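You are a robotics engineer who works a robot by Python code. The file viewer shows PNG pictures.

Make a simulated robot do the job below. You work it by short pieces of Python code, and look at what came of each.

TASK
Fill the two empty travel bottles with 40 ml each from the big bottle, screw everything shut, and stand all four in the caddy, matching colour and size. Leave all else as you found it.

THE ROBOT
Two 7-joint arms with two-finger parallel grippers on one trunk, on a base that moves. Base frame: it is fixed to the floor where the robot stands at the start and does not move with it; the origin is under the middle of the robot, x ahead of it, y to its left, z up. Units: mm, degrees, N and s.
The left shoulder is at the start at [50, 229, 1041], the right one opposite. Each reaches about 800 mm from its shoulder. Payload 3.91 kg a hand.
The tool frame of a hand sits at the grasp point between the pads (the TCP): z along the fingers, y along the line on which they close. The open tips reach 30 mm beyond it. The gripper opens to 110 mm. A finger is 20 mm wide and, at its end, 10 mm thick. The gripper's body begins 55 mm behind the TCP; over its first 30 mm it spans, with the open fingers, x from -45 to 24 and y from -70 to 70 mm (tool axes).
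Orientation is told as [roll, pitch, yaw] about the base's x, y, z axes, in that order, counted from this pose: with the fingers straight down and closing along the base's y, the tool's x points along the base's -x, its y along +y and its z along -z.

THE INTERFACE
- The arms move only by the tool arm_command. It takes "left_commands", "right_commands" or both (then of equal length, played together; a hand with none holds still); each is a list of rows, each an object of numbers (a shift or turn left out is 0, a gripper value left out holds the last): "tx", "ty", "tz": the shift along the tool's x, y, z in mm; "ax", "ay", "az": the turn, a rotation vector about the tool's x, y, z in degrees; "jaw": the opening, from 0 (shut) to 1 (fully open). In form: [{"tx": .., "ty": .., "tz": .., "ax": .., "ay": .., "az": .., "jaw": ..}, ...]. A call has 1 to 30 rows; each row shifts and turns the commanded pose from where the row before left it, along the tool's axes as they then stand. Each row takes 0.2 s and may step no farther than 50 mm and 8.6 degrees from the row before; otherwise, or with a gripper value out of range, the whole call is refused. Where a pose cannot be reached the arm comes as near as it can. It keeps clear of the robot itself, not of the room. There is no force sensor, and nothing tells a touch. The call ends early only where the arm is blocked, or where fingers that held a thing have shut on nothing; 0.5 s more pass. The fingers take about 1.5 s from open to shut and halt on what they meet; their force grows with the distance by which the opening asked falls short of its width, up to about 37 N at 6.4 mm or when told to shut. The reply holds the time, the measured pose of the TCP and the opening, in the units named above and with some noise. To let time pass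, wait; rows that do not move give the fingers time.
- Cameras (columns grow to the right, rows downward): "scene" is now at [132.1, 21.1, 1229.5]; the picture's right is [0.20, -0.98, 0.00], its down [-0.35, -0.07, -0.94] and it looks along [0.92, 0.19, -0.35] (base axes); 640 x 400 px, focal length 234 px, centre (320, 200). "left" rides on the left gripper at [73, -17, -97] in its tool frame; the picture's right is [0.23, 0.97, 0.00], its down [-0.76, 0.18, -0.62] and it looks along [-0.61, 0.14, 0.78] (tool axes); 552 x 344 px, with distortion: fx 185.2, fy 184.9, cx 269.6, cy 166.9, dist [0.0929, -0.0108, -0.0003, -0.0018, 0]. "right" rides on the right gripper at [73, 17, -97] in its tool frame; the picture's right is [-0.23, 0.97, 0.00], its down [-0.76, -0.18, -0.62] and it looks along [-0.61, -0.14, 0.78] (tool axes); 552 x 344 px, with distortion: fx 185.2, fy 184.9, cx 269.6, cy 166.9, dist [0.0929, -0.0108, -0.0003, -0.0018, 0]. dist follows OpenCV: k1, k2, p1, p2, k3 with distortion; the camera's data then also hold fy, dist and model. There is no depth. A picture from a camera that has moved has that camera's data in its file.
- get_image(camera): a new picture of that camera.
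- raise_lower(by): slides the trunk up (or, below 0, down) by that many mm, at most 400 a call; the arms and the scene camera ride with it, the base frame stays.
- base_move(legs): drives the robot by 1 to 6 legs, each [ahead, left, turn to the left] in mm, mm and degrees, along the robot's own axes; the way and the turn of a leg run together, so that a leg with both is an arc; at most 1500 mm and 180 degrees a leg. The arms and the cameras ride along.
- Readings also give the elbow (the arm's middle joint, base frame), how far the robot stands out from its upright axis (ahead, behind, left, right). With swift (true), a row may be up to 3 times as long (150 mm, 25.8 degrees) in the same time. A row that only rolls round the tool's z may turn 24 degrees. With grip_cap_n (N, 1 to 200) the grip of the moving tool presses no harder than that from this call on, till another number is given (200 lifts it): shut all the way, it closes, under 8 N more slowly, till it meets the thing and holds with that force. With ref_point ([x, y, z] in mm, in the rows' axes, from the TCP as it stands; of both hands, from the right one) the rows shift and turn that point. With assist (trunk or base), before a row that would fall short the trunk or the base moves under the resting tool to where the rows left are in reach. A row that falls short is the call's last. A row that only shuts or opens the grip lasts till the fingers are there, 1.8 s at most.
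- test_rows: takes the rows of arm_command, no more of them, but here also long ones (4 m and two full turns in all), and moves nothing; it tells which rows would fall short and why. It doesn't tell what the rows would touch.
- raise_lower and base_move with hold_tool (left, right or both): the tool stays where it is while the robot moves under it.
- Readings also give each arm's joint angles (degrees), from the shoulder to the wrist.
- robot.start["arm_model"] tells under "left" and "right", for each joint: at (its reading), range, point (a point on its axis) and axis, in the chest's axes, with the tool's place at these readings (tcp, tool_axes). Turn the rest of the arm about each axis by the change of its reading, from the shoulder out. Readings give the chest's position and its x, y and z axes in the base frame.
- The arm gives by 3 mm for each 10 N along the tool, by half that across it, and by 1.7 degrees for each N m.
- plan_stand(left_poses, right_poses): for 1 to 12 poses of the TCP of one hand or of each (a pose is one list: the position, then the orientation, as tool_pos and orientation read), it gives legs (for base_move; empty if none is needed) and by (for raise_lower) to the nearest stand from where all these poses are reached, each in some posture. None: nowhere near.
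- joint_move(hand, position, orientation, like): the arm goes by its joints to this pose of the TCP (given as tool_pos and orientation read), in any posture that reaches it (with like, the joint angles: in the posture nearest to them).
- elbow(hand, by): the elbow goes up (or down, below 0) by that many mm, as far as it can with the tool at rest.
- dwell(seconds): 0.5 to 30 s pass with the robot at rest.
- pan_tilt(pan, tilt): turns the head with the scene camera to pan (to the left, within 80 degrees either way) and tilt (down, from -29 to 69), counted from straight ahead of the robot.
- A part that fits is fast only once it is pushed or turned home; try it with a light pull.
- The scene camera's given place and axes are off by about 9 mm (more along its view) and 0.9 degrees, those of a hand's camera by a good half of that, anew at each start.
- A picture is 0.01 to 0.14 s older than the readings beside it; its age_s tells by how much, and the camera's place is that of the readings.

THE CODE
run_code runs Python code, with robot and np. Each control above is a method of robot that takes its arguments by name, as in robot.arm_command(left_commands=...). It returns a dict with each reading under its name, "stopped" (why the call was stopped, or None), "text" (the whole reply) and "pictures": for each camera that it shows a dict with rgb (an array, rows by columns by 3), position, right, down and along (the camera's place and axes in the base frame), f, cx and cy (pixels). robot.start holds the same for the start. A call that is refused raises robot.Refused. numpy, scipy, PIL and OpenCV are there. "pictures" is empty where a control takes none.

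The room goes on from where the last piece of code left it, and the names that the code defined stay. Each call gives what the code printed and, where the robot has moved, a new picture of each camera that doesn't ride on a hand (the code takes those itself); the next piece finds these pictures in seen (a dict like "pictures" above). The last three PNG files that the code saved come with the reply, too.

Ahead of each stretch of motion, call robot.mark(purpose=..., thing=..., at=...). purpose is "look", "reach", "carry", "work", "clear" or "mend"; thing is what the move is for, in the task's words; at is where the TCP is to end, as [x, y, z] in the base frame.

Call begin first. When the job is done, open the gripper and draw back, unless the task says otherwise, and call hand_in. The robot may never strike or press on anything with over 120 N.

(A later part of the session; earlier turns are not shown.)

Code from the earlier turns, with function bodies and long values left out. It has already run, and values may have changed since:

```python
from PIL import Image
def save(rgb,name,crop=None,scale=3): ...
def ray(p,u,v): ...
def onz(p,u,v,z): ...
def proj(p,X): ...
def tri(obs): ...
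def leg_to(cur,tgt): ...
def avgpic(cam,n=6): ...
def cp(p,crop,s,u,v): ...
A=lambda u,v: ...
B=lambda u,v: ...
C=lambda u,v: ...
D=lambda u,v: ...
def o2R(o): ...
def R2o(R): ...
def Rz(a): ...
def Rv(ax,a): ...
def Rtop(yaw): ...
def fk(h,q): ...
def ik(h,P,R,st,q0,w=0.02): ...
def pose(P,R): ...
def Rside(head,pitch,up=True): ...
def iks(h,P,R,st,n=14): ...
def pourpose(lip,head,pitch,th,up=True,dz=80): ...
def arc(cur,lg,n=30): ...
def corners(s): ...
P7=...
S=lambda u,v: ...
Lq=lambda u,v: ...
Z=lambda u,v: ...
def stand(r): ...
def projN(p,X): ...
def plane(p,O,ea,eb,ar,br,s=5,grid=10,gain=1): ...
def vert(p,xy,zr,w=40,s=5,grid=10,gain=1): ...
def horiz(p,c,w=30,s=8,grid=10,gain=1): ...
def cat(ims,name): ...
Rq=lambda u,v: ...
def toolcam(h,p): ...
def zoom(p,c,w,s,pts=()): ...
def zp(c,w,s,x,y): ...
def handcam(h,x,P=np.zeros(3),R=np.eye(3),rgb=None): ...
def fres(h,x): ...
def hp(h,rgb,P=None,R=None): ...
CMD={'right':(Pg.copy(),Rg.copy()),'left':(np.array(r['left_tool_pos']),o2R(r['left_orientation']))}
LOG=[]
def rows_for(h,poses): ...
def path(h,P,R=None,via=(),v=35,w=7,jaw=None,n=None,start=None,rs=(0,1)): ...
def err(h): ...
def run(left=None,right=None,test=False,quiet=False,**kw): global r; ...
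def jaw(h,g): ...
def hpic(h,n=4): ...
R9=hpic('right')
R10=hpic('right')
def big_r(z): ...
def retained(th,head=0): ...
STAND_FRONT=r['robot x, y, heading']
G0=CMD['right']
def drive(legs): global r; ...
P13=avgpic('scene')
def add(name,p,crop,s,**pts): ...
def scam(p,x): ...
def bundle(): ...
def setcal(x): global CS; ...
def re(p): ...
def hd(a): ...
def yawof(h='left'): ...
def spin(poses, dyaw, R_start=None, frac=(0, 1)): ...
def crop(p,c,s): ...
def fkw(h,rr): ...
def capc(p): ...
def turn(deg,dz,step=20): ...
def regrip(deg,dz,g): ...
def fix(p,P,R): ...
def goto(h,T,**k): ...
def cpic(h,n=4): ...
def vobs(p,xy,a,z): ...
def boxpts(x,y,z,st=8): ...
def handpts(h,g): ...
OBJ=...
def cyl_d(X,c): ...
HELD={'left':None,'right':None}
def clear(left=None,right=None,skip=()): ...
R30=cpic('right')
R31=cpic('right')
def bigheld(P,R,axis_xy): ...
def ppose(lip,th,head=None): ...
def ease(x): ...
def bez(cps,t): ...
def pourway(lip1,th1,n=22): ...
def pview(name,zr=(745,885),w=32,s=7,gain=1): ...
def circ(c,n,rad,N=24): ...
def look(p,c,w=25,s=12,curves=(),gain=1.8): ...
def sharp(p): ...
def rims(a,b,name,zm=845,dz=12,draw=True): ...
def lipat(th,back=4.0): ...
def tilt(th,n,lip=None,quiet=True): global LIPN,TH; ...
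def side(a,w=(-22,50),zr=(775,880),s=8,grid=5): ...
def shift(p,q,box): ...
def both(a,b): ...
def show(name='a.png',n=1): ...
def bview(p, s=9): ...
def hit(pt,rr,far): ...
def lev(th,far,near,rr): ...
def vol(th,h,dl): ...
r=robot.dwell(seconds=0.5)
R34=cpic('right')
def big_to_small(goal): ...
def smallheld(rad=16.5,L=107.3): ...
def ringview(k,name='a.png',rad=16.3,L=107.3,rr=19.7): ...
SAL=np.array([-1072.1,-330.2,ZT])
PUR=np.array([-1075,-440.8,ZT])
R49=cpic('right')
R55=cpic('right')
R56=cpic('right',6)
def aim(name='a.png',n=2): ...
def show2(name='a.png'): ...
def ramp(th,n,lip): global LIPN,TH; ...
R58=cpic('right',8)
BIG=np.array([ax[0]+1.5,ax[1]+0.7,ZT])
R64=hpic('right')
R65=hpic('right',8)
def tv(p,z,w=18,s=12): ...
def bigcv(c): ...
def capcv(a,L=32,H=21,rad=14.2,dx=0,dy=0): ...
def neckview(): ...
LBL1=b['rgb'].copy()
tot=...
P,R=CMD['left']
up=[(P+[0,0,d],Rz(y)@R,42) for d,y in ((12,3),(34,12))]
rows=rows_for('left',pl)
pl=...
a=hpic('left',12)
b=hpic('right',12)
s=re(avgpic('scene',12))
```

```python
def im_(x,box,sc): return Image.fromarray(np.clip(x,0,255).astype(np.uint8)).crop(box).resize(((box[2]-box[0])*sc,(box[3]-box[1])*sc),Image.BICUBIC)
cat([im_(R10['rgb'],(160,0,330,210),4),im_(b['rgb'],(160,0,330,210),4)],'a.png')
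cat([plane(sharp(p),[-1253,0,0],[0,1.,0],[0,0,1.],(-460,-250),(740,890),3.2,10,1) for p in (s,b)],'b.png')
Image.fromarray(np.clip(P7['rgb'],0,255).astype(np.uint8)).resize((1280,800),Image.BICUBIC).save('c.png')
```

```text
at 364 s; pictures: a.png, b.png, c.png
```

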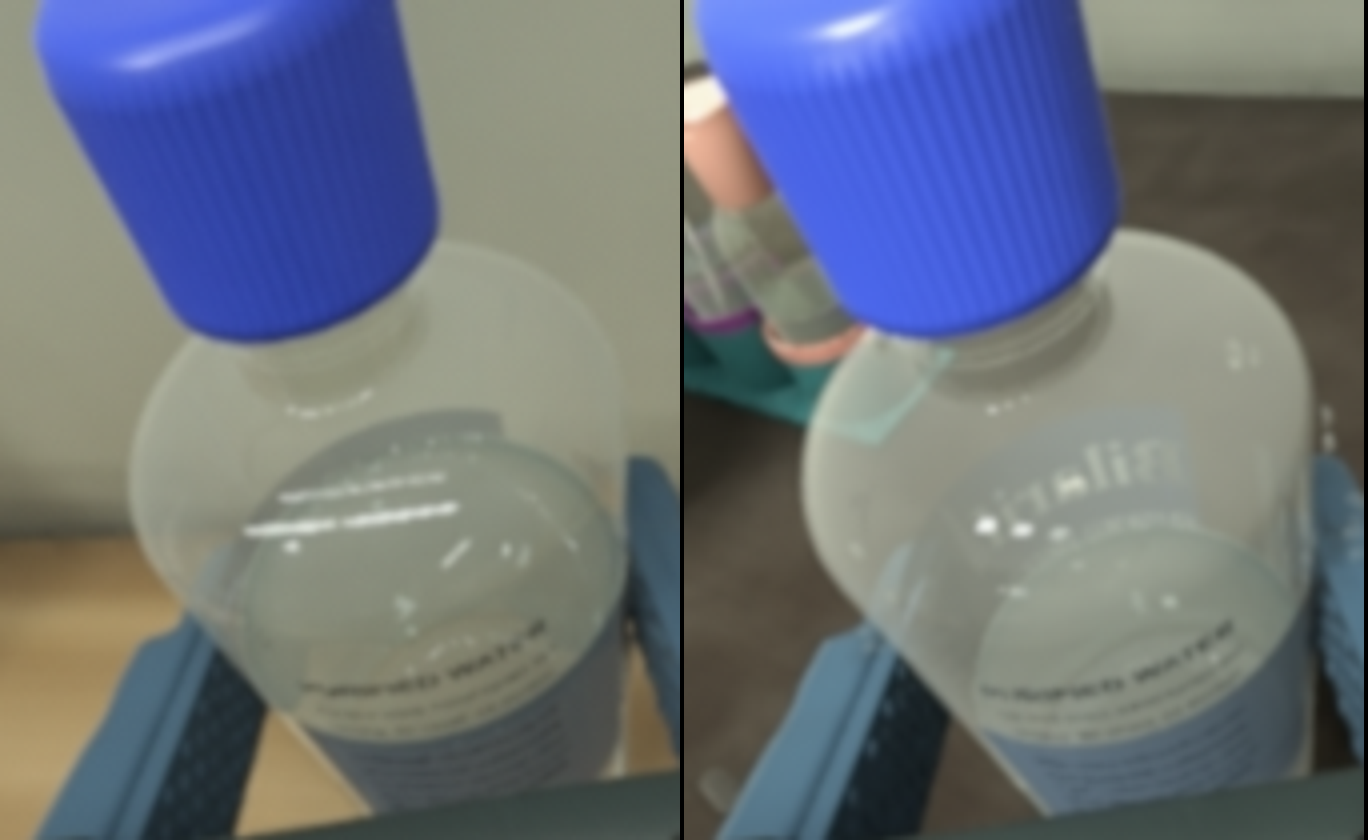

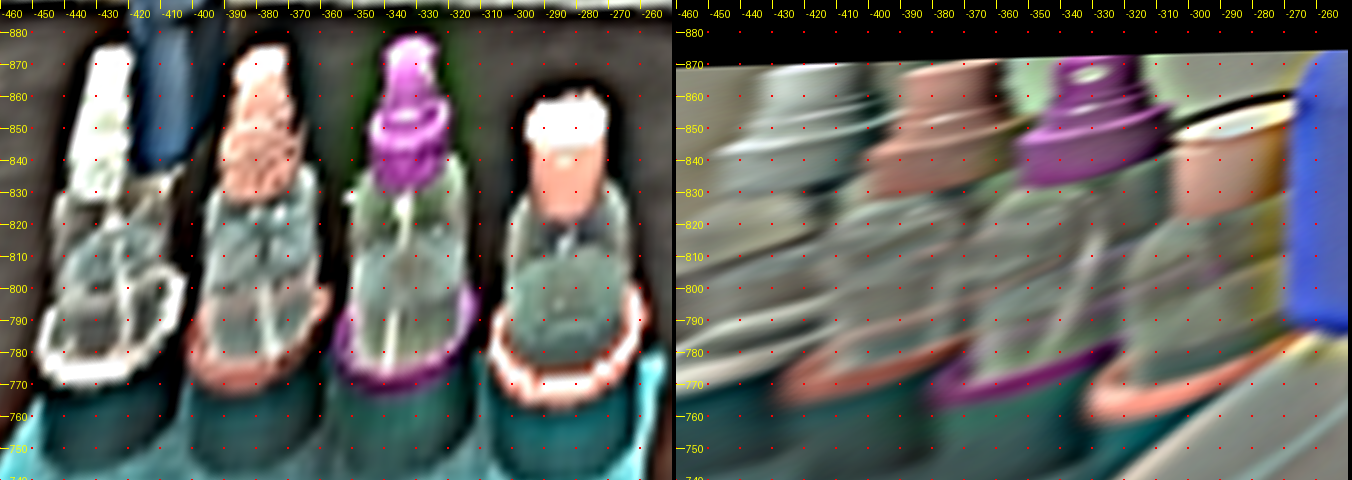

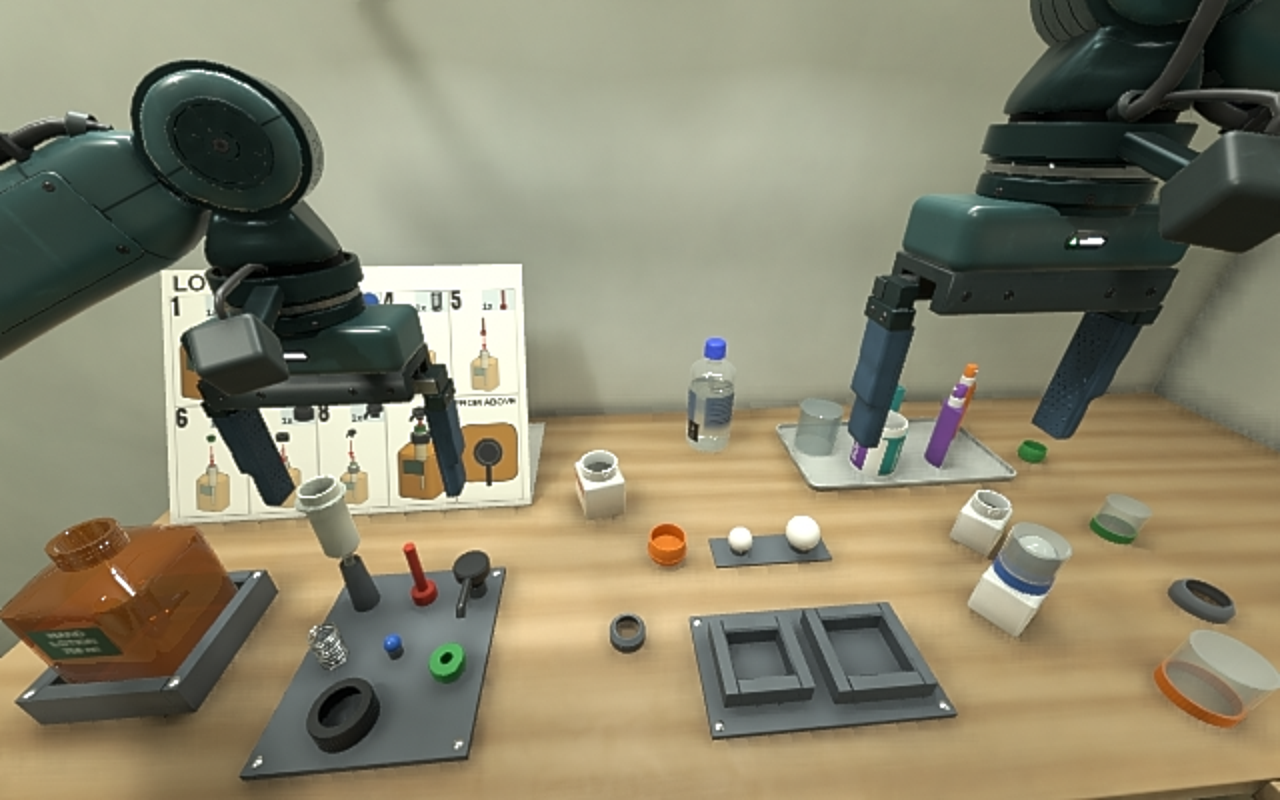

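```python
G=globals()
pics={k:v for k,v in G.items() if isinstance(v,dict) and 'rgb' in v and 'position' in v}
for k,v in pics.items(): print(k,np.round(v['position']),np.round(v.get('along',0),2),np.shape(v['rgb'])[:2])
print([k for k,v in G.items() if k.isupper() and k not in pics])
for t,c,rd in LOG[14:]:
    if t<334: print(t,np.round(c['left'][0],1),rd['left_tool_pos'][2],rd['left_orientation'][2],rd['left_finger_gap'],rd['left_joint angles'][6],'|',rd['right_tool_pos'],rd['right_finger_gap'])
```

```text
'STAND_FRONT', 'PIC', 'OBS', 'PT', 'CS', 'ZT', 'BIG', 'CAP_OFF', 'BIG_HOLD', 'CAPXY', 'HW', 'RW', 'CAP_REST', 'GW', 'WL0', 'WR0', 'W_OFF', 'OFF', 'TIPW', 'W_OUT', 'OBJ', 'HELD', 'HB', 'RB', 'LV', 'RLV', 'GB', 'BIG_G', 'MOUTH', 'LIP', 'HP', 'LIP1', 'COR', 'TH', 'LIPN', 'A_', 'B_', 'COR1', 'BIGHELD', 'RING', 'SAL', 'PUR', 'PL0', 'PR0', 'P_OFF', 'TIPP', 'P_OUT', 'ZM', 'AIM', 'GP', 'LBL0', 'LBL1', 'G']
81.3 [-1070.2  -220.8   906. ] 905.2 -54.4 44.1 -156.8 | [-1063.5, -213.6, 795.5] 50.2
82.1 [-1070.2  -220.8   906. ] 905.3 -54.3 44.1 -156.7 | [-1063.6, -213.5, 795.4] 31.5
83.4 [-1068.3  -220.    862.7] 862.2 -54.3 35.7 -156.2 | [-1063.6, -213.5, 795.5] 31.5
84.1 [-1068.3  -220.    862.7] 862.1 -54.3 22.3 -156.2 | [-1063.7, -213.6, 795.4] 31.5
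87.5 [-1068.3  -220.    865.6] 865.0 -134.1 22.3 124.2 | [-1063.3, -213.2, 796.0] 31.5
90.9 [-1068.3  -220.    865.1] 864.5 -54.2 22.4 -156.0 | [-1063.4, -213.9, 795.6] 31.5
94.4 [-1068.3  -220.    869.3] 869.4 -128.9 22.4 129.4 | [-1063.3, -213.7, 795.4] 31.5
96.0 [-1068.3  -220.    927.3] 927.6 -129.0 22.4 129.2 | [-1063.5, -214.0, 795.6] 31.5
97.4 [-1075.9  -224.9   965.3] 965.3 -129.0 22.4 127.2 | [-1063.5, -213.9, 795.6] 31.5
98.0 [-1075.9  -224.9   965.3] 965.2 -129.0 22.4 127.2 | [-1063.6, -213.9, 795.6] 50.5
100.7 [-1000.4  -312.2   897. ] 897.3 -142.0 22.4 118.2 | [-1084.7, -42.5, 861.0] 89.4
103.2 [-1000.4  -312.2   897. ] 897.7 -142.0 22.4 118.2 | [-1144.2, -85.8, 860.0] 63.9
108.1 [-1000.4  -312.2   897. ] 897.6 -142.0 22.4 118.2 | [-1112.3, -174.8, 845.8] 63.9
109.6 [-1000.4  -312.2   897. ] 897.7 -142.0 22.4 118.2 | [-1112.4, -173.8, 844.9] 63.9
111.3 [-1000.4  -312.2   897. ] 897.6 -142.0 22.4 118.2 | [-1113.4, -172.9, 847.1] 63.9
112.7 [-1000.4  -312.2   897. ] 897.6 -142.0 22.4 118.2 | [-1112.2, -172.5, 849.0] 63.9
114.0 [-1000.4  -312.2   897. ] 897.6 -142.0 22.4 118.2 | [-1112.5, -174.6, 849.7] 63.9
115.3 [-1000.4  -312.2   897. ] 897.6 -142.0 22.4 118.2 | [-1113.4, -173.3, 849.3] 63.9
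116.7 [-1000.4  -312.2   897. ] 897.6 -142.0 22.4 118.2 | [-1114.6, -173.1, 850.7] 63.9
117.9 [-1000.4  -312.2   897. ] 897.6 -142.0 22.4 118.2 | [-1113.1, -172.7, 851.4] 63.9
119.0 [-1000.4  -312.2   897. ] 897.6 -142.0 22.4 118.2 | [-1113.9, -173.3, 851.7] 63.9
121.8 [-1000.4  -312.2   897. ] 897.6 -142.0 22.4 118.2 | [-1111.5, -173.8, 853.8] 63.9
126.2 [-1000.4  -312.2   897. ] 897.6 -142.0 22.4 118.2 | [-1111.6, -174.0, 853.6] 63.9
130.0 [-1000.4  -312.2   897. ] 897.6 -142.0 22.4 118.2 | [-1111.0, -173.4, 852.9] 63.9
139.3 [-1000.4  -312.2   897. ] 897.6 -142.0 22.4 118.2 | [-1113.0, -173.7, 852.4] 63.9
145.9 [-1000.4  -312.2   897. ] 897.6 -142.0 22.4 118.2 | [-1114.0, -174.0, 854.2] 63.9
150.8 [-1000.4  -312.2   897. ] 897.6 -142.0 22.4 118.2 | [-1112.6, -174.2, 853.4] 63.9
156.7 [-1000.4  -312.2   897. ] 897.6 -142.0 22.4 118.2 | [-1111.8, -173.8, 854.3] 63.9
164.7 [-1000.4  -312.2   897. ] 897.7 -142.0 22.4 118.2 | [-1144.2, -83.3, 860.8] 63.9
166.0 [-1000.4  -312.2   897. ] 897.7 -142.0 22.4 118.2 | [-1144.3, -84.3, 857.0] 88.0
169.6 [-1075.9  -224.9   957.3] 957.7 -129.4 22.4 126.1 | [-1022.4, -164.5, 802.8] 54.0
171.5 [-1075.9  -224.9   957.3] 957.7 -129.4 22.4 126.1 | [-1063.1, -211.4, 794.6] 31.2
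174.0 [-1068.3  -220.    882.3] 884.2 -129.4 22.4 128.8 | [-1063.0, -211.4, 794.7] 31.2
175.0 [-1069.4  -219.7   865.8] 873.8 -129.4 22.4 128.7 | [-1063.2, -211.4, 794.6] 31.2
178.6 [-1069.4  -219.7   863.4] 865.4 -54.5 22.4 -156.5 | [-1063.5, -211.1, 794.6] 31.2
185.1 [-1069.4  -219.7   864.2] 864.7 -114.5 22.4 143.7 | [-1063.2, -211.2, 794.8] 31.2
187.5 [-1069.4  -219.7   862.7] 862.2 65.7 22.3 -36.4 | [-1063.2, -211.8, 795.3] 31.2
192.5 [-1069.4  -219.7   861.8] 860.8 -53.3 22.6 -155.2 | [-1062.9, -211.5, 795.3] 31.2
193.6 [-1069.4  -219.7   861.8] 860.8 -54.1 22.3 -156.1 | [-1062.2, -212.2, 794.9] 56.6
197.5 [-1253.   -426.5   901.5] 898.8 59.8 22.3 -94.8 | [-1062.3, -212.1, 794.9] 56.6
199.6 [-1253.4  -425.4   891.5] 891.4 59.8 22.3 -94.6 | [-1062.4, -212.1, 794.9] 56.6
200.9 [-1253.4  -425.4   864.5] 866.6 59.8 22.3 -94.8 | [-1062.3, -212.1, 795.0] 56.6
202.4 [-1253.4  -425.4   864.5] 864.3 59.8 38.5 -94.7 | [-1062.3, -212.1, 794.9] 56.6
205.4 [-1071.1  -329.7   906.2] 908.7 49.8 38.5 -63.2 | [-1062.3, -212.1, 794.9] 56.6
207.2 [-1071.1  -330.1   862.2] 862.6 49.7 22.2 -63.3 | [-1062.3, -212.1, 794.9] 56.6
210.4 [-1252.2  -379.    903.2] 903.4 114.8 22.2 -34.5 | [-1062.4, -212.2, 794.9] 56.6
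212.1 [-1252.4  -378.8   889.2] 889.2 114.7 22.2 -34.2 | [-1062.4, -212.1, 794.8] 56.6
213.1 [-1252.4  -378.8   865.3] 867.1 114.8 22.2 -33.8 | [-1062.3, -212.2, 795.0] 56.6
213.7 [-1252.4  -378.8   865.3] 865.0 114.7 38.2 -34.3 | [-1062.3, -212.1, 794.9] 56.6
217.0 [-1074.   -440.3   909.2] 909.2 -0.4 38.2 -129.9 | [-1062.3, -212.1, 795.0] 56.6
218.9 [-1073.4  -440.9   864. ] 865.1 -0.2 22.3 -129.8 | [-1062.4, -212.1, 794.9] 56.6
222.3 [-1069.4  -220.3   863.8] 866.4 -54.1 22.3 -156.0 | [-1062.3, -212.1, 795.1] 56.6
222.8 [-1068.5  -221.1   861.6] 865.2 -54.0 22.3 -155.9 | [-1062.2, -212.1, 795.1] 56.6
223.6 [-1068.5  -221.1   861.6] 865.4 -54.0 22.3 -155.9 | [-1061.2, -210.4, 795.8] 33.2
226.8 [-1068.5  -221.1   865.4] 868.4 -134.6 22.3 123.6 | [-1060.4, -211.6, 795.3] 33.2
227.6 [-1068.5  -221.1   867.6] 867.0 -134.1 33.6 124.3 | [-1062.4, -209.8, 795.2] 33.2
230.7 [-1068.5  -221.1   867.6] 868.3 -54.3 22.0 -156.0 | [-1062.1, -209.9, 795.2] 33.2
234.2 [-1068.5  -221.1   871.8] 872.8 -128.6 21.9 129.6 | [-1060.0, -209.8, 794.9] 33.2
235.0 [-1068.5  -221.1   876.8] 877.6 -129.0 21.9 129.3 | [-1060.5, -209.7, 794.9] 33.2
236.4 [-1068.5  -221.1   923.8] 925.7 -129.1 21.9 128.8 | [-1061.1, -210.4, 796.0] 33.2
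237.9 [-1060.8  -226.2   963.8] 964.8 -129.1 21.9 129.4 | [-1061.1, -210.4, 796.0] 33.2
238.4 [-1060.8  -226.2   963.8] 964.4 -129.1 21.9 129.4 | [-1061.1, -210.4, 795.9] 52.2
241.0 [-1053.3  -311.3   885. ] 884.8 180.0 21.9 72.1 | [-1091.2, -42.4, 863.5] 90.2
243.9 [-1053.3  -311.3   885. ] 885.1 -180.0 21.9 72.2 | [-1143.8, -84.9, 859.4] 64.1
252.4 [-1053.3  -311.3   885. ] 885.1 -180.0 21.9 72.2 | [-1110.0, -175.0, 855.3] 64.1
254.5 [-1053.3  -311.3   885. ] 885.0 -180.0 21.9 72.2 | [-1111.2, -174.9, 856.3] 64.1
257.2 [-1053.3  -311.3   885. ] 885.0 -180.0 21.9 72.2 | [-1109.5, -176.0, 857.5] 64.1
264.7 [-1053.3  -311.3   885. ] 885.0 -180.0 21.9 72.2 | [-1110.4, -174.9, 857.3] 64.1
267.9 [-1053.3  -311.3   885. ] 885.0 -180.0 21.9 72.2 | [-1111.3, -174.1, 857.8] 64.1
271.5 [-1053.3  -311.3   885. ] 885.0 -180.0 21.9 72.2 | [-1111.2, -175.2, 857.1] 64.1
279.5 [-1053.3  -311.3   885. ] 885.1 -180.0 21.9 72.2 | [-1112.3, -173.8, 858.1] 64.1
286.9 [-1053.3  -311.3   885. ] 885.1 -180.0 21.9 72.2 | [-1110.5, -175.6, 858.9] 64.1
294.4 [-1053.3  -311.3   885. ] 885.0 -180.0 21.9 72.2 | [-1112.1, -176.0, 857.7] 64.1
299.9 [-1053.3  -311.3   885. ] 886.8 -180.0 21.9 72.2 | [-1141.9, -84.8, 859.5] 64.1
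300.7 [-1053.3  -311.3   885. ] 886.5 -180.0 21.9 72.2 | [-1143.0, -85.0, 857.4] 88.0
303.8 [-1060.8  -226.2   960.8] 960.6 -129.3 21.9 128.8 | [-1021.3, -164.1, 801.7] 54.1
305.7 [-1060.8  -226.2   960.8] 960.6 -129.4 21.9 128.7 | [-1062.2, -210.9, 795.3] 33.3
308.2 [-1068.9  -220.7   883.8] 884.0 -129.4 21.9 128.9 | [-1062.2, -210.7, 795.3] 33.3
309.5 [-1071.9  -219.7   880.3] 881.4 -129.4 21.9 128.4 | [-1062.2, -210.7, 795.3] 33.3
311.7 [-1072.6  -219.2   869.3] 878.6 -109.2 21.9 148.0 | [-1062.1, -210.4, 795.1] 33.3
315.6 [-1072.6  -219.2   866.7] 867.8 -54.3 21.9 -156.6 | [-1063.4, -208.8, 794.5] 33.3
320.1 [-1071.3  -220.3   867.3] 867.2 -106.1 22.4 151.5 | [-1062.6, -210.1, 794.3] 33.3
324.8 [-1071.3  -220.3   864.9] 865.5 -53.8 22.4 -155.9 | [-1061.7, -209.3, 795.5] 33.3
327.7 [-1071.3  -220.3   864.3] 864.2 115.9 22.0 13.7 | [-1062.0, -209.9, 795.0] 33.3
329.1 [-1071.3  -220.3   864. ] 866.5 56.7 22.7 -45.3 | [-1061.0, -210.1, 794.3] 33.3
329.9 [-1071.3  -220.3   864. ] 866.5 55.8 22.2 -46.2 | [-1061.6, -210.0, 794.8] 56.2
332.9 [-1252.6  -333.    906.5] 905.1 114.7 22.2 -30.4 | [-1061.7, -209.9, 794.9] 56.2
at 364 s; pictures: none, as the robot has not moved
```

```python
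print([(k,np.round(v['position']).astype(int).tolist()) for k,v in pics.items()])
print(SAL,PUR)
```

```text
[('P1', [89, -85, 1222]), ('P0', [132, 21, 1230]), ('P2', [48, 104, 1235]), ('P3', [48, -104, 1240]), ('P4', [-174, 182, 1240]), ('P5', [-500, -113, 1204]), ('L5', [-717, -222, 1111]), ('R5', [-664, 127, 1178]), ('P6', [-481, -72, 1163]), ('b', [-1095, -36, 939]), ('P7', [613, 42, 1213]), ('L7', [824, 194, 1112]), ('R7', [760, -152, 1180]), ('s', [-772, -181, 1185]), ('R8', [1014, -163, 1025]), ('P8', [613, 42, 1214]), ('L8', [824, 194, 1112]), ('TR', [74, 16, -97]), ('TL', [72, -18, -98]), ('R8c', [1015, -162, 1020]), ('R9', [1119, -149, 983]), ('R10', [1119, -149, 982]), ('P9', [613, 42, 1213]), ('R11', [880, -120, 1130]), ('P12', [-534, -78, 1214]), ('L12', [-734, -247, 1108]), ('R12', [-811, 64, 1130]), ('P13', [-769, -177, 1189]), ('L13', [-986, -321, 1109]), ('R13', [-1052, -9, 1130]), ('L5c', [-718, -223, 1109]), ('a', [-987, -326, 1109]), ('L14', [-1224, -74, 1060]), ('R14', [-1097, -38, 939]), ('P14', [-768, -177, 1189]), ('L15', [-1223, -76, 1025]), ('R15', [-1097, -38, 939]), ('R16a', [-1097, -38, 939]), ('R16b', [-1096, -38, 939]), ('R17', [-1095, -36, 940]), ('L17', [-1176, -22, 1027]), ('R18', [-1095, -39, 941]), ('R19', [-1094, -38, 939]), ('R20', [-1097, -38, 940]), ('L20', [-1102, -33, 1061]), ('R21', [-986, -95, 895]), ('L21', [-897, -295, 882]), ('P21', [-769, -177, 1189]), ('R22', [-1025, -143, 883]), ('L22', [-1128, -172, 999]), ('R23', [-1025, -143, 883]), ('L23', [-1127, -172, 999]), ('R24', [-1025, -143, 883]), ('L24', [-1124, -170, 956]), ('L25a', [-1124, -170, 956]), ('R25', [-1024, -142, 883]), ('L25', [-1030, -156, 959]), ('R26', [-1024, -143, 883]), ('L26', [-1035, -153, 963]), ('R27', [-1025, -143, 883]), ('L27', [-1035, -154, 1021]),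 ('P27', [-769, -177, 1189]), ('R28', [-1025, -143, 883]), ('L28', [-1043, -159, 1059]), ('P28', [-769, -177, 1189]), ('R29', [-1025, -143, 883]), ('R30', [-1032, 20, 946]), ('L30', [-954, -256, 991]), ('P30', [-769, -177, 1189]), ('R31', [-1090, -22, 944]), ('P31', [-769, -177, 1189]), ('R32', [-1004, -160, 893]), ('L32', [-954, -256, 991]), ('R33', [-1001, -161, 884]), ('L33', [-954, -256, 991]), ('Lempty', [-954, -256, 991]), ('A8275', [-999, -165, 880]), ('R34', [-1090, -22, 944]), ('L34', [-954, -256, 991]), ('P34', [-769, -177, 1189]), ('R35', [-985, -95, 891]), ('L35', [-1043, -159, 1051]), ('P35', [-769, -177, 1189]), ('R36', [-1025, -143, 883]), ('L36', [-1035, -154, 976]), ('P36', [-769, -177, 1188]), ('R37', [-1025, -143, 883]), ('R38', [-1025, -143, 883]), ('R39', [-1025, -143, 883]), ('R40', [-1025, -143, 883]), ('La', [-1024, -279, 958]), ('R41', [-1025, -143, 883]), ('L41', [-1126, -170, 956]), ('L42', [-1277, -497, 996]), ('R42', [-1025, -143, 883]), ('P42', [-772, -181, 1185]), ('L43', [-1277, -496, 959]), ('R43', [-1025, -143, 883]), ('P43', [-772, -181, 1185]), ('L44', [-1107, -396, 1000]), ('R44', [-1025, -143, 883]), ('L45', [-1107, -396, 956]), ('L46', [-1209, -439, 997]), ('R46', [-1025, -143, 883]), ('P46', [-772, -181, 1183]), ('L47', [-1148, -456, 1003]), ('R47', [-1025, -143, 883]), ('L48', [-1126, -171, 958]), ('R48', [-1025, -143, 883]), ('R49', [-1025, -143, 883]), ('L49', [-1125, -172, 956]), ('R50', [-1025, -143, 883]), ('L50', [-1030, -158, 959]), ('L51', [-1125, -172, 962]), ('R52', [-1025, -143, 883]), ('L52', [-1036, -155, 966]), ('R53', [-1022, -140, 883]), ('L53', [-1034, -154, 1019]), ('P53', [-772, -181, 1186]), ('R54', [-1022, -140, 883]), ('L54', [-1027, -159, 1059]), ('P54', [-772, -181, 1186]), ('R55', [-1033, 22, 947]), ('L55',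 [-980, -295, 980]), ('P55', [-772, -181, 1184]), ('R56', [-1089, -23, 944]), ('R57', [-996, -165, 888]), ('L57', [-980, -294, 979]), ('R58', [-1089, -23, 944]), ('L58', [-980, -294, 979]), ('P58', [-772, -181, 1184]), ('R59', [-983, -94, 890]), ('L59', [-1026, -159, 1055]), ('P59', [-772, -181, 1184]), ('R60', [-1024, -140, 883]), ('L60', [-1033, -154, 978]), ('P60', [-772, -181, 1184]), ('R61', [-1024, -140, 883]), ('P61', [-772, -181, 1184]), ('R62', [-1024, -140, 883]), ('R63', [-1025, -139, 882]), ('R64', [-1024, -140, 882]), ('R65', [-1023, -139, 883]), ('L65', [-1127, -170, 959]), ('Ra', [-1024, -140, 883]), ('Lb', [-1097, -290, 961]), ('L66', [-1207, -392, 1001]), ('R66', [-1023, -140, 883]), ('P66', [-772, -181, 1183])]
[-1072.1  -330.2   754. ] [-1075.   -440.8   754. ]
at 364 s; pictures: none, as the robot has not moved
```

```python
cat([vert(sharp(p),[-1068.5,-219.5],(800,880),w=26,s=8,grid=10) for p in (R49,R65,R64)],'a.png')
cat([plane(sharp(p),[-1072,0,0],[0,1.,0],[0,0,1.],(-480,-180),(745,895),4.2,10,1) for p in (re(P13),)],'b.png')
```

```text
at 364 s; pictures: a.png, b.png
```

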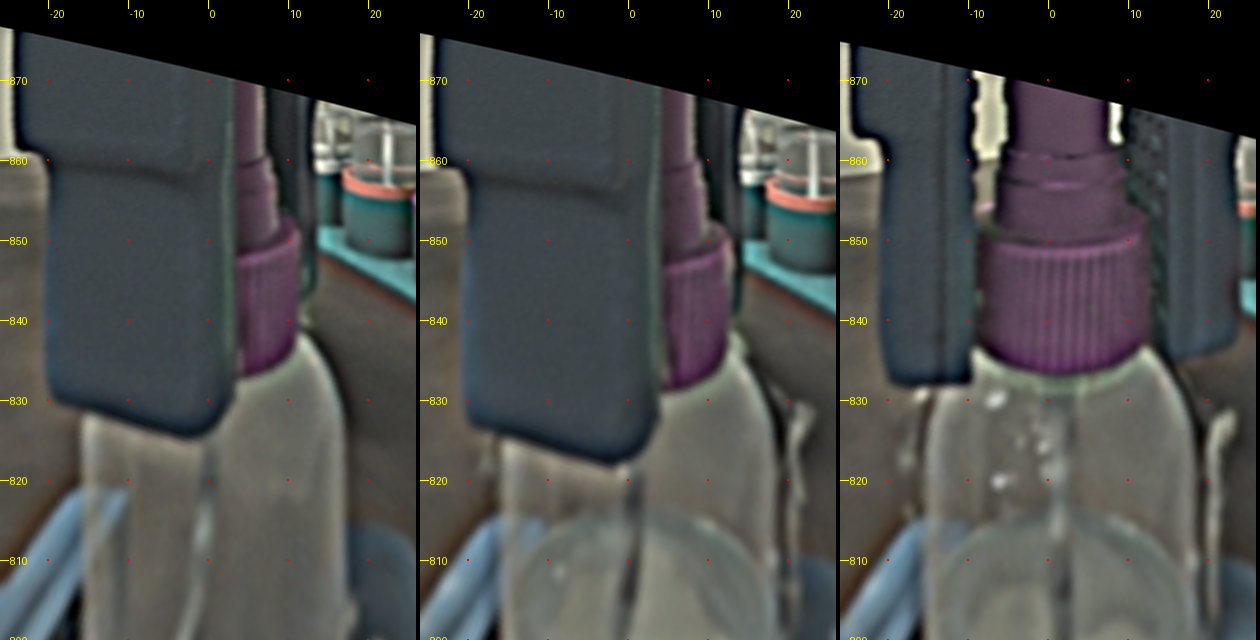

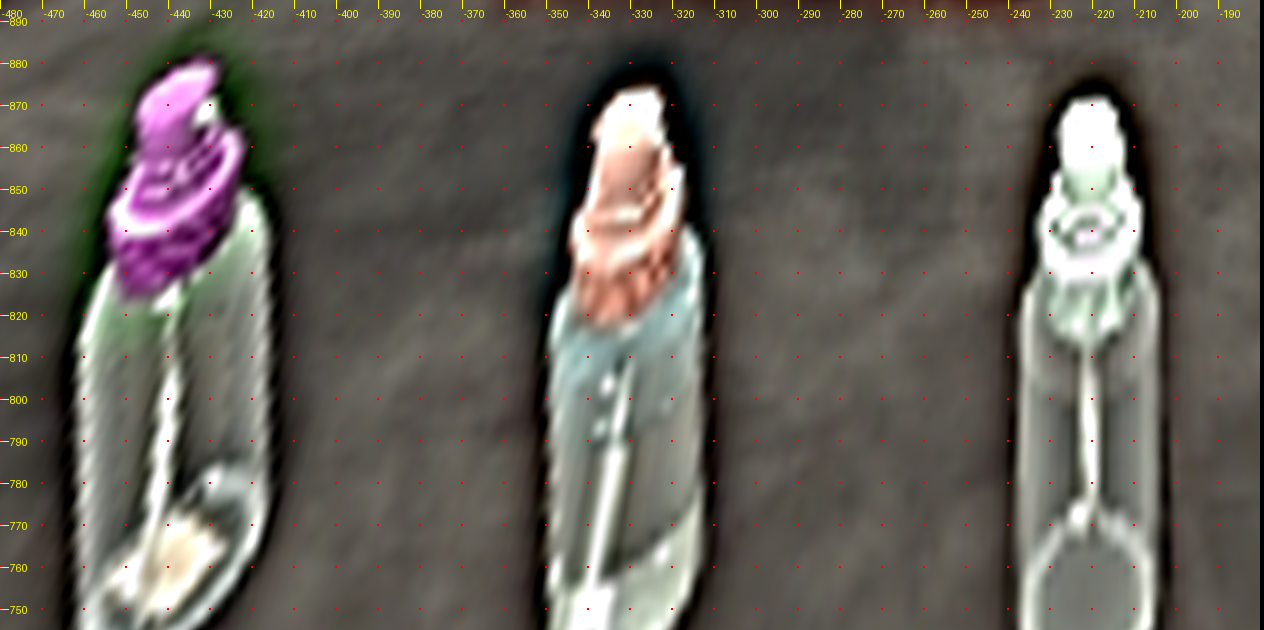

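```python
robot.mark(purpose="carry",thing="big bottle",at=[1180.6,-123.3,884])
P,R=CMD['right']
pr=path('right',[-1095.7,-63,1030],Rside(215,20),via=[P+[0,0,110]],v=40)
run(right=pr)
print(r['stands out'],r['robot x, y, heading'])
b=hpic('right',4);save(b['rgb'],'a.png',None,2)
cur=r['robot x, y, heading'];W=[(-420,-70,180),(-30,110,90),(482,55,0)];legs=[]
for w in W: legs.append(leg_to(cur,w));cur=w
print(legs)
```

```text
t 366.1 right [-1095.7   -63.   1030. ] err [ 0.6  1.8 -3.2] [ 0.1 -0.1  0.1] gap 62.8 q [101.2, 63.3, -89.9, 138.6, 42.6, -46.3, -115.2] elb [-857.4, 327.9, 1076.7] cz 1043.7
[494.0, 295.0, 487.0, 554.0] [-651.5, -171.6, -179.7]
[[-231.76545928576726, -100.99370229866483, -0.2999999999999545], [-164.9336143134641, -447.67695313654554, -90.0], [358.9269606726339, -445.3207586463531, -90.0]]
at 366 s; pictures: scene, a.png
```

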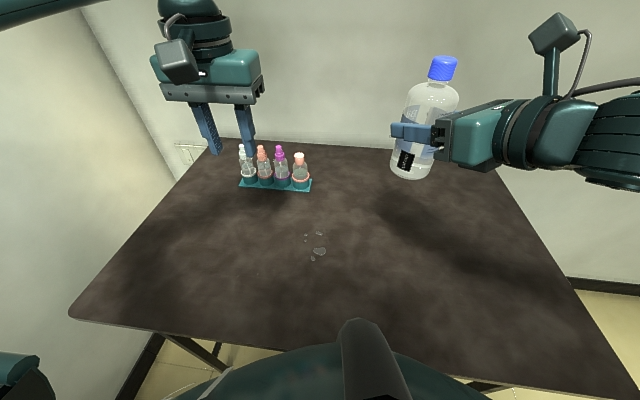

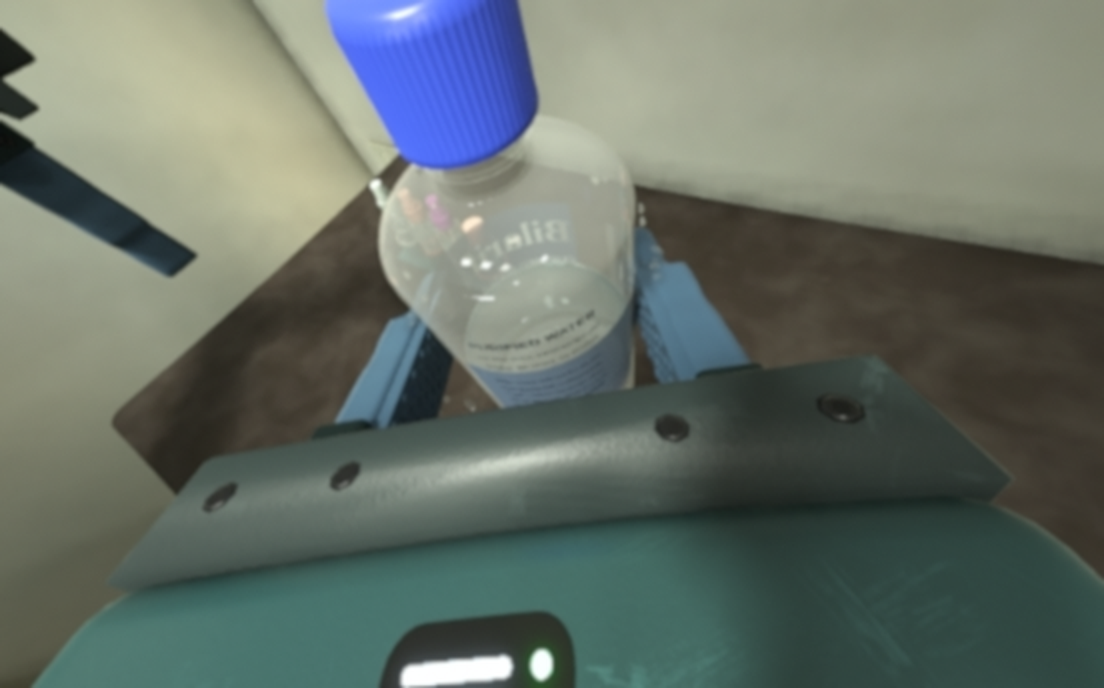

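```python
sF=re(avgpic('scene',12))
b=hpic('right',10)
def lev(p,P,R,h0,d,hs):
    q=hp('right',p['rgb'],P,R)
    ax=P+d*hd(np.degrees(np.arctan2(R[1,2],R[0,2])))
    cv=[circ(ax+[0,0,h-h0],[0,0,1],31,40) for h in hs]
    return look(sharp(q),ax+[0,0,0],42,8,cv,1.5)
i1=lev(R10,np.array([1181.2,-121.9,884.6]),Rside(10,20),87.5,7,(98,104,110))
i2=lev({'rgb':LBL1},np.array([-1141.3,-86.8,840.]),Rside(213,20),86,8,(72,78,84))
cat([i1,i2],'a.png')
cat([look(sharp(sF),[-1252,-355,815],105,6,(),1)],'b.png')
```

```text
at 366 s; pictures: a.png, b.png
```

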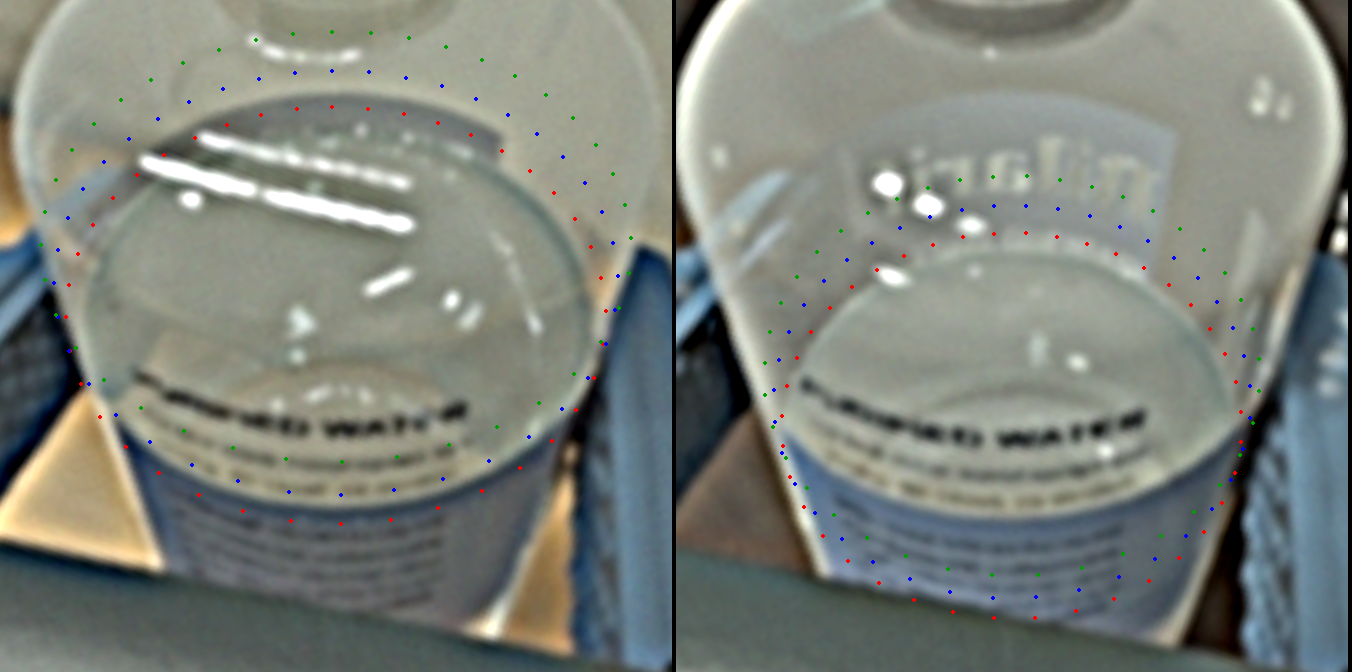

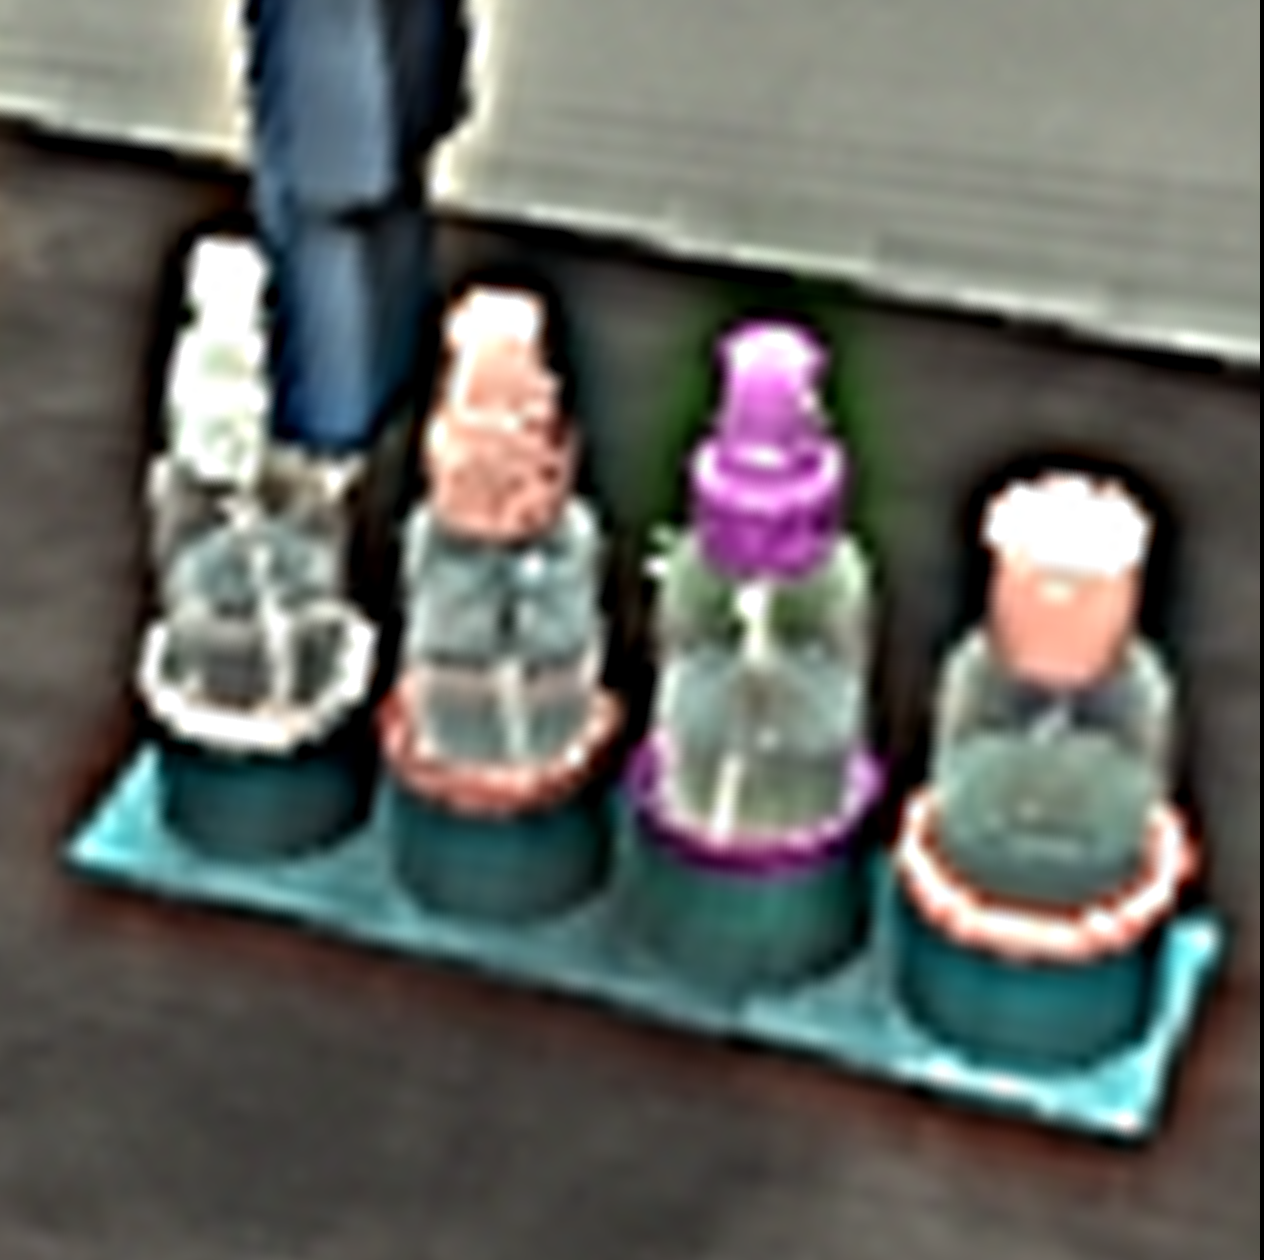

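```python
axN=np.array(r['right_tool_pos'])+7*hd(215);print(axN)
cat([vert(sharp(p),axN[:2],(935,1075),w=42,s=6,grid=10) for p in (re(P13),sF)],'a.png')
cat([vert(sharp(p),BIG[:2],(745,925),w=42,s=5,grid=10) for p in (R30,R55,R58)],'b.png')
for k in ('R30','R31','R55','R56','R58','R14','R34'): print(k,G[k].get('P'))
```

```text
[-1100.8   -65.2  1026.8]
R30 [-1086.5   -42.5   861.7]
R31 [-1144.6   -85.    859.2]
R55 [-1087.9   -40.7   862. ]
R56 [-1144.    -85.8   859.2]
R58 [-1144.    -85.8   858.7]
R14 [-1143.2   -87.3   841.5]
R34 [-1144.6   -85.    858.9]
at 366 s; pictures: a.png, b.png
```

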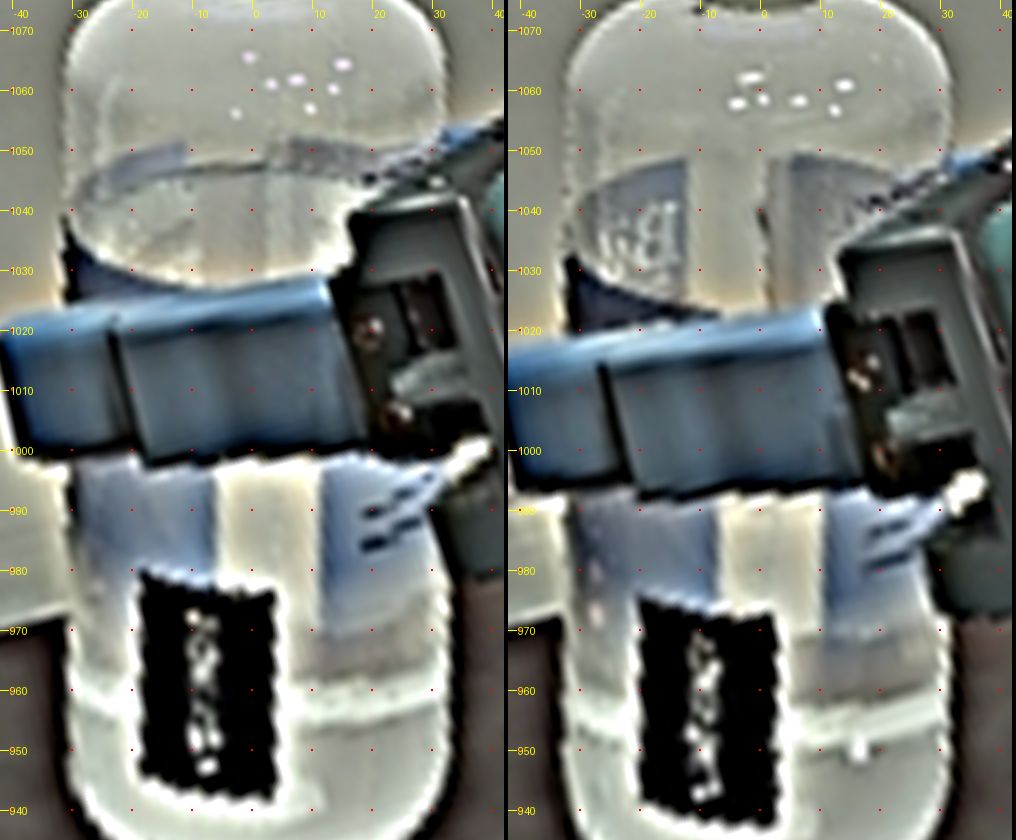

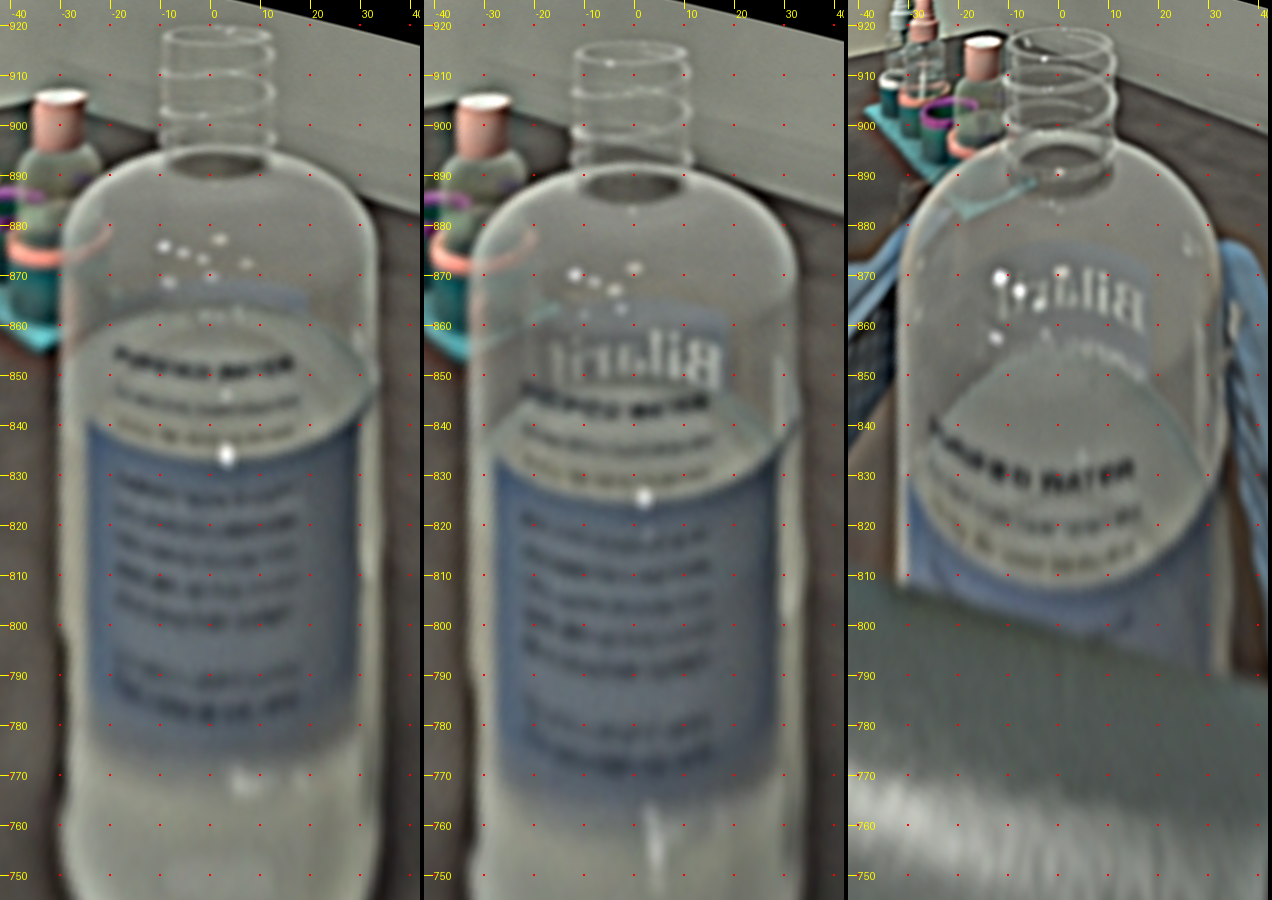

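```python
def axof(p,d): return (p['P']+d*hd(np.degrees(np.arctan2(p['R'][1,2],p['R'][0,2]))))
def samepose(p,ref): return hp('right',p['rgb'],ref['P'],ref['R'])
A=[R31,samepose(R34,R31)];B=[R56,samepose(R58,R56)]
cat([vert(sharp(p),BIG[:2],(820,925),w=38,s=8.5,grid=10,gain=1.5) for p in A],'a.png')
cat([vert(sharp(p),BIG[:2],(820,925),w=38,s=8.5,grid=10,gain=1.5) for p in B],'b.png')
print(R31['position'],R56['position'],BIG)
```

```text
[-1089.8   -22.1   944. ] [-1089.2   -23.1   944.1] [-1148.8   -90.    754. ]
at 366 s; pictures: a.png, b.png
```

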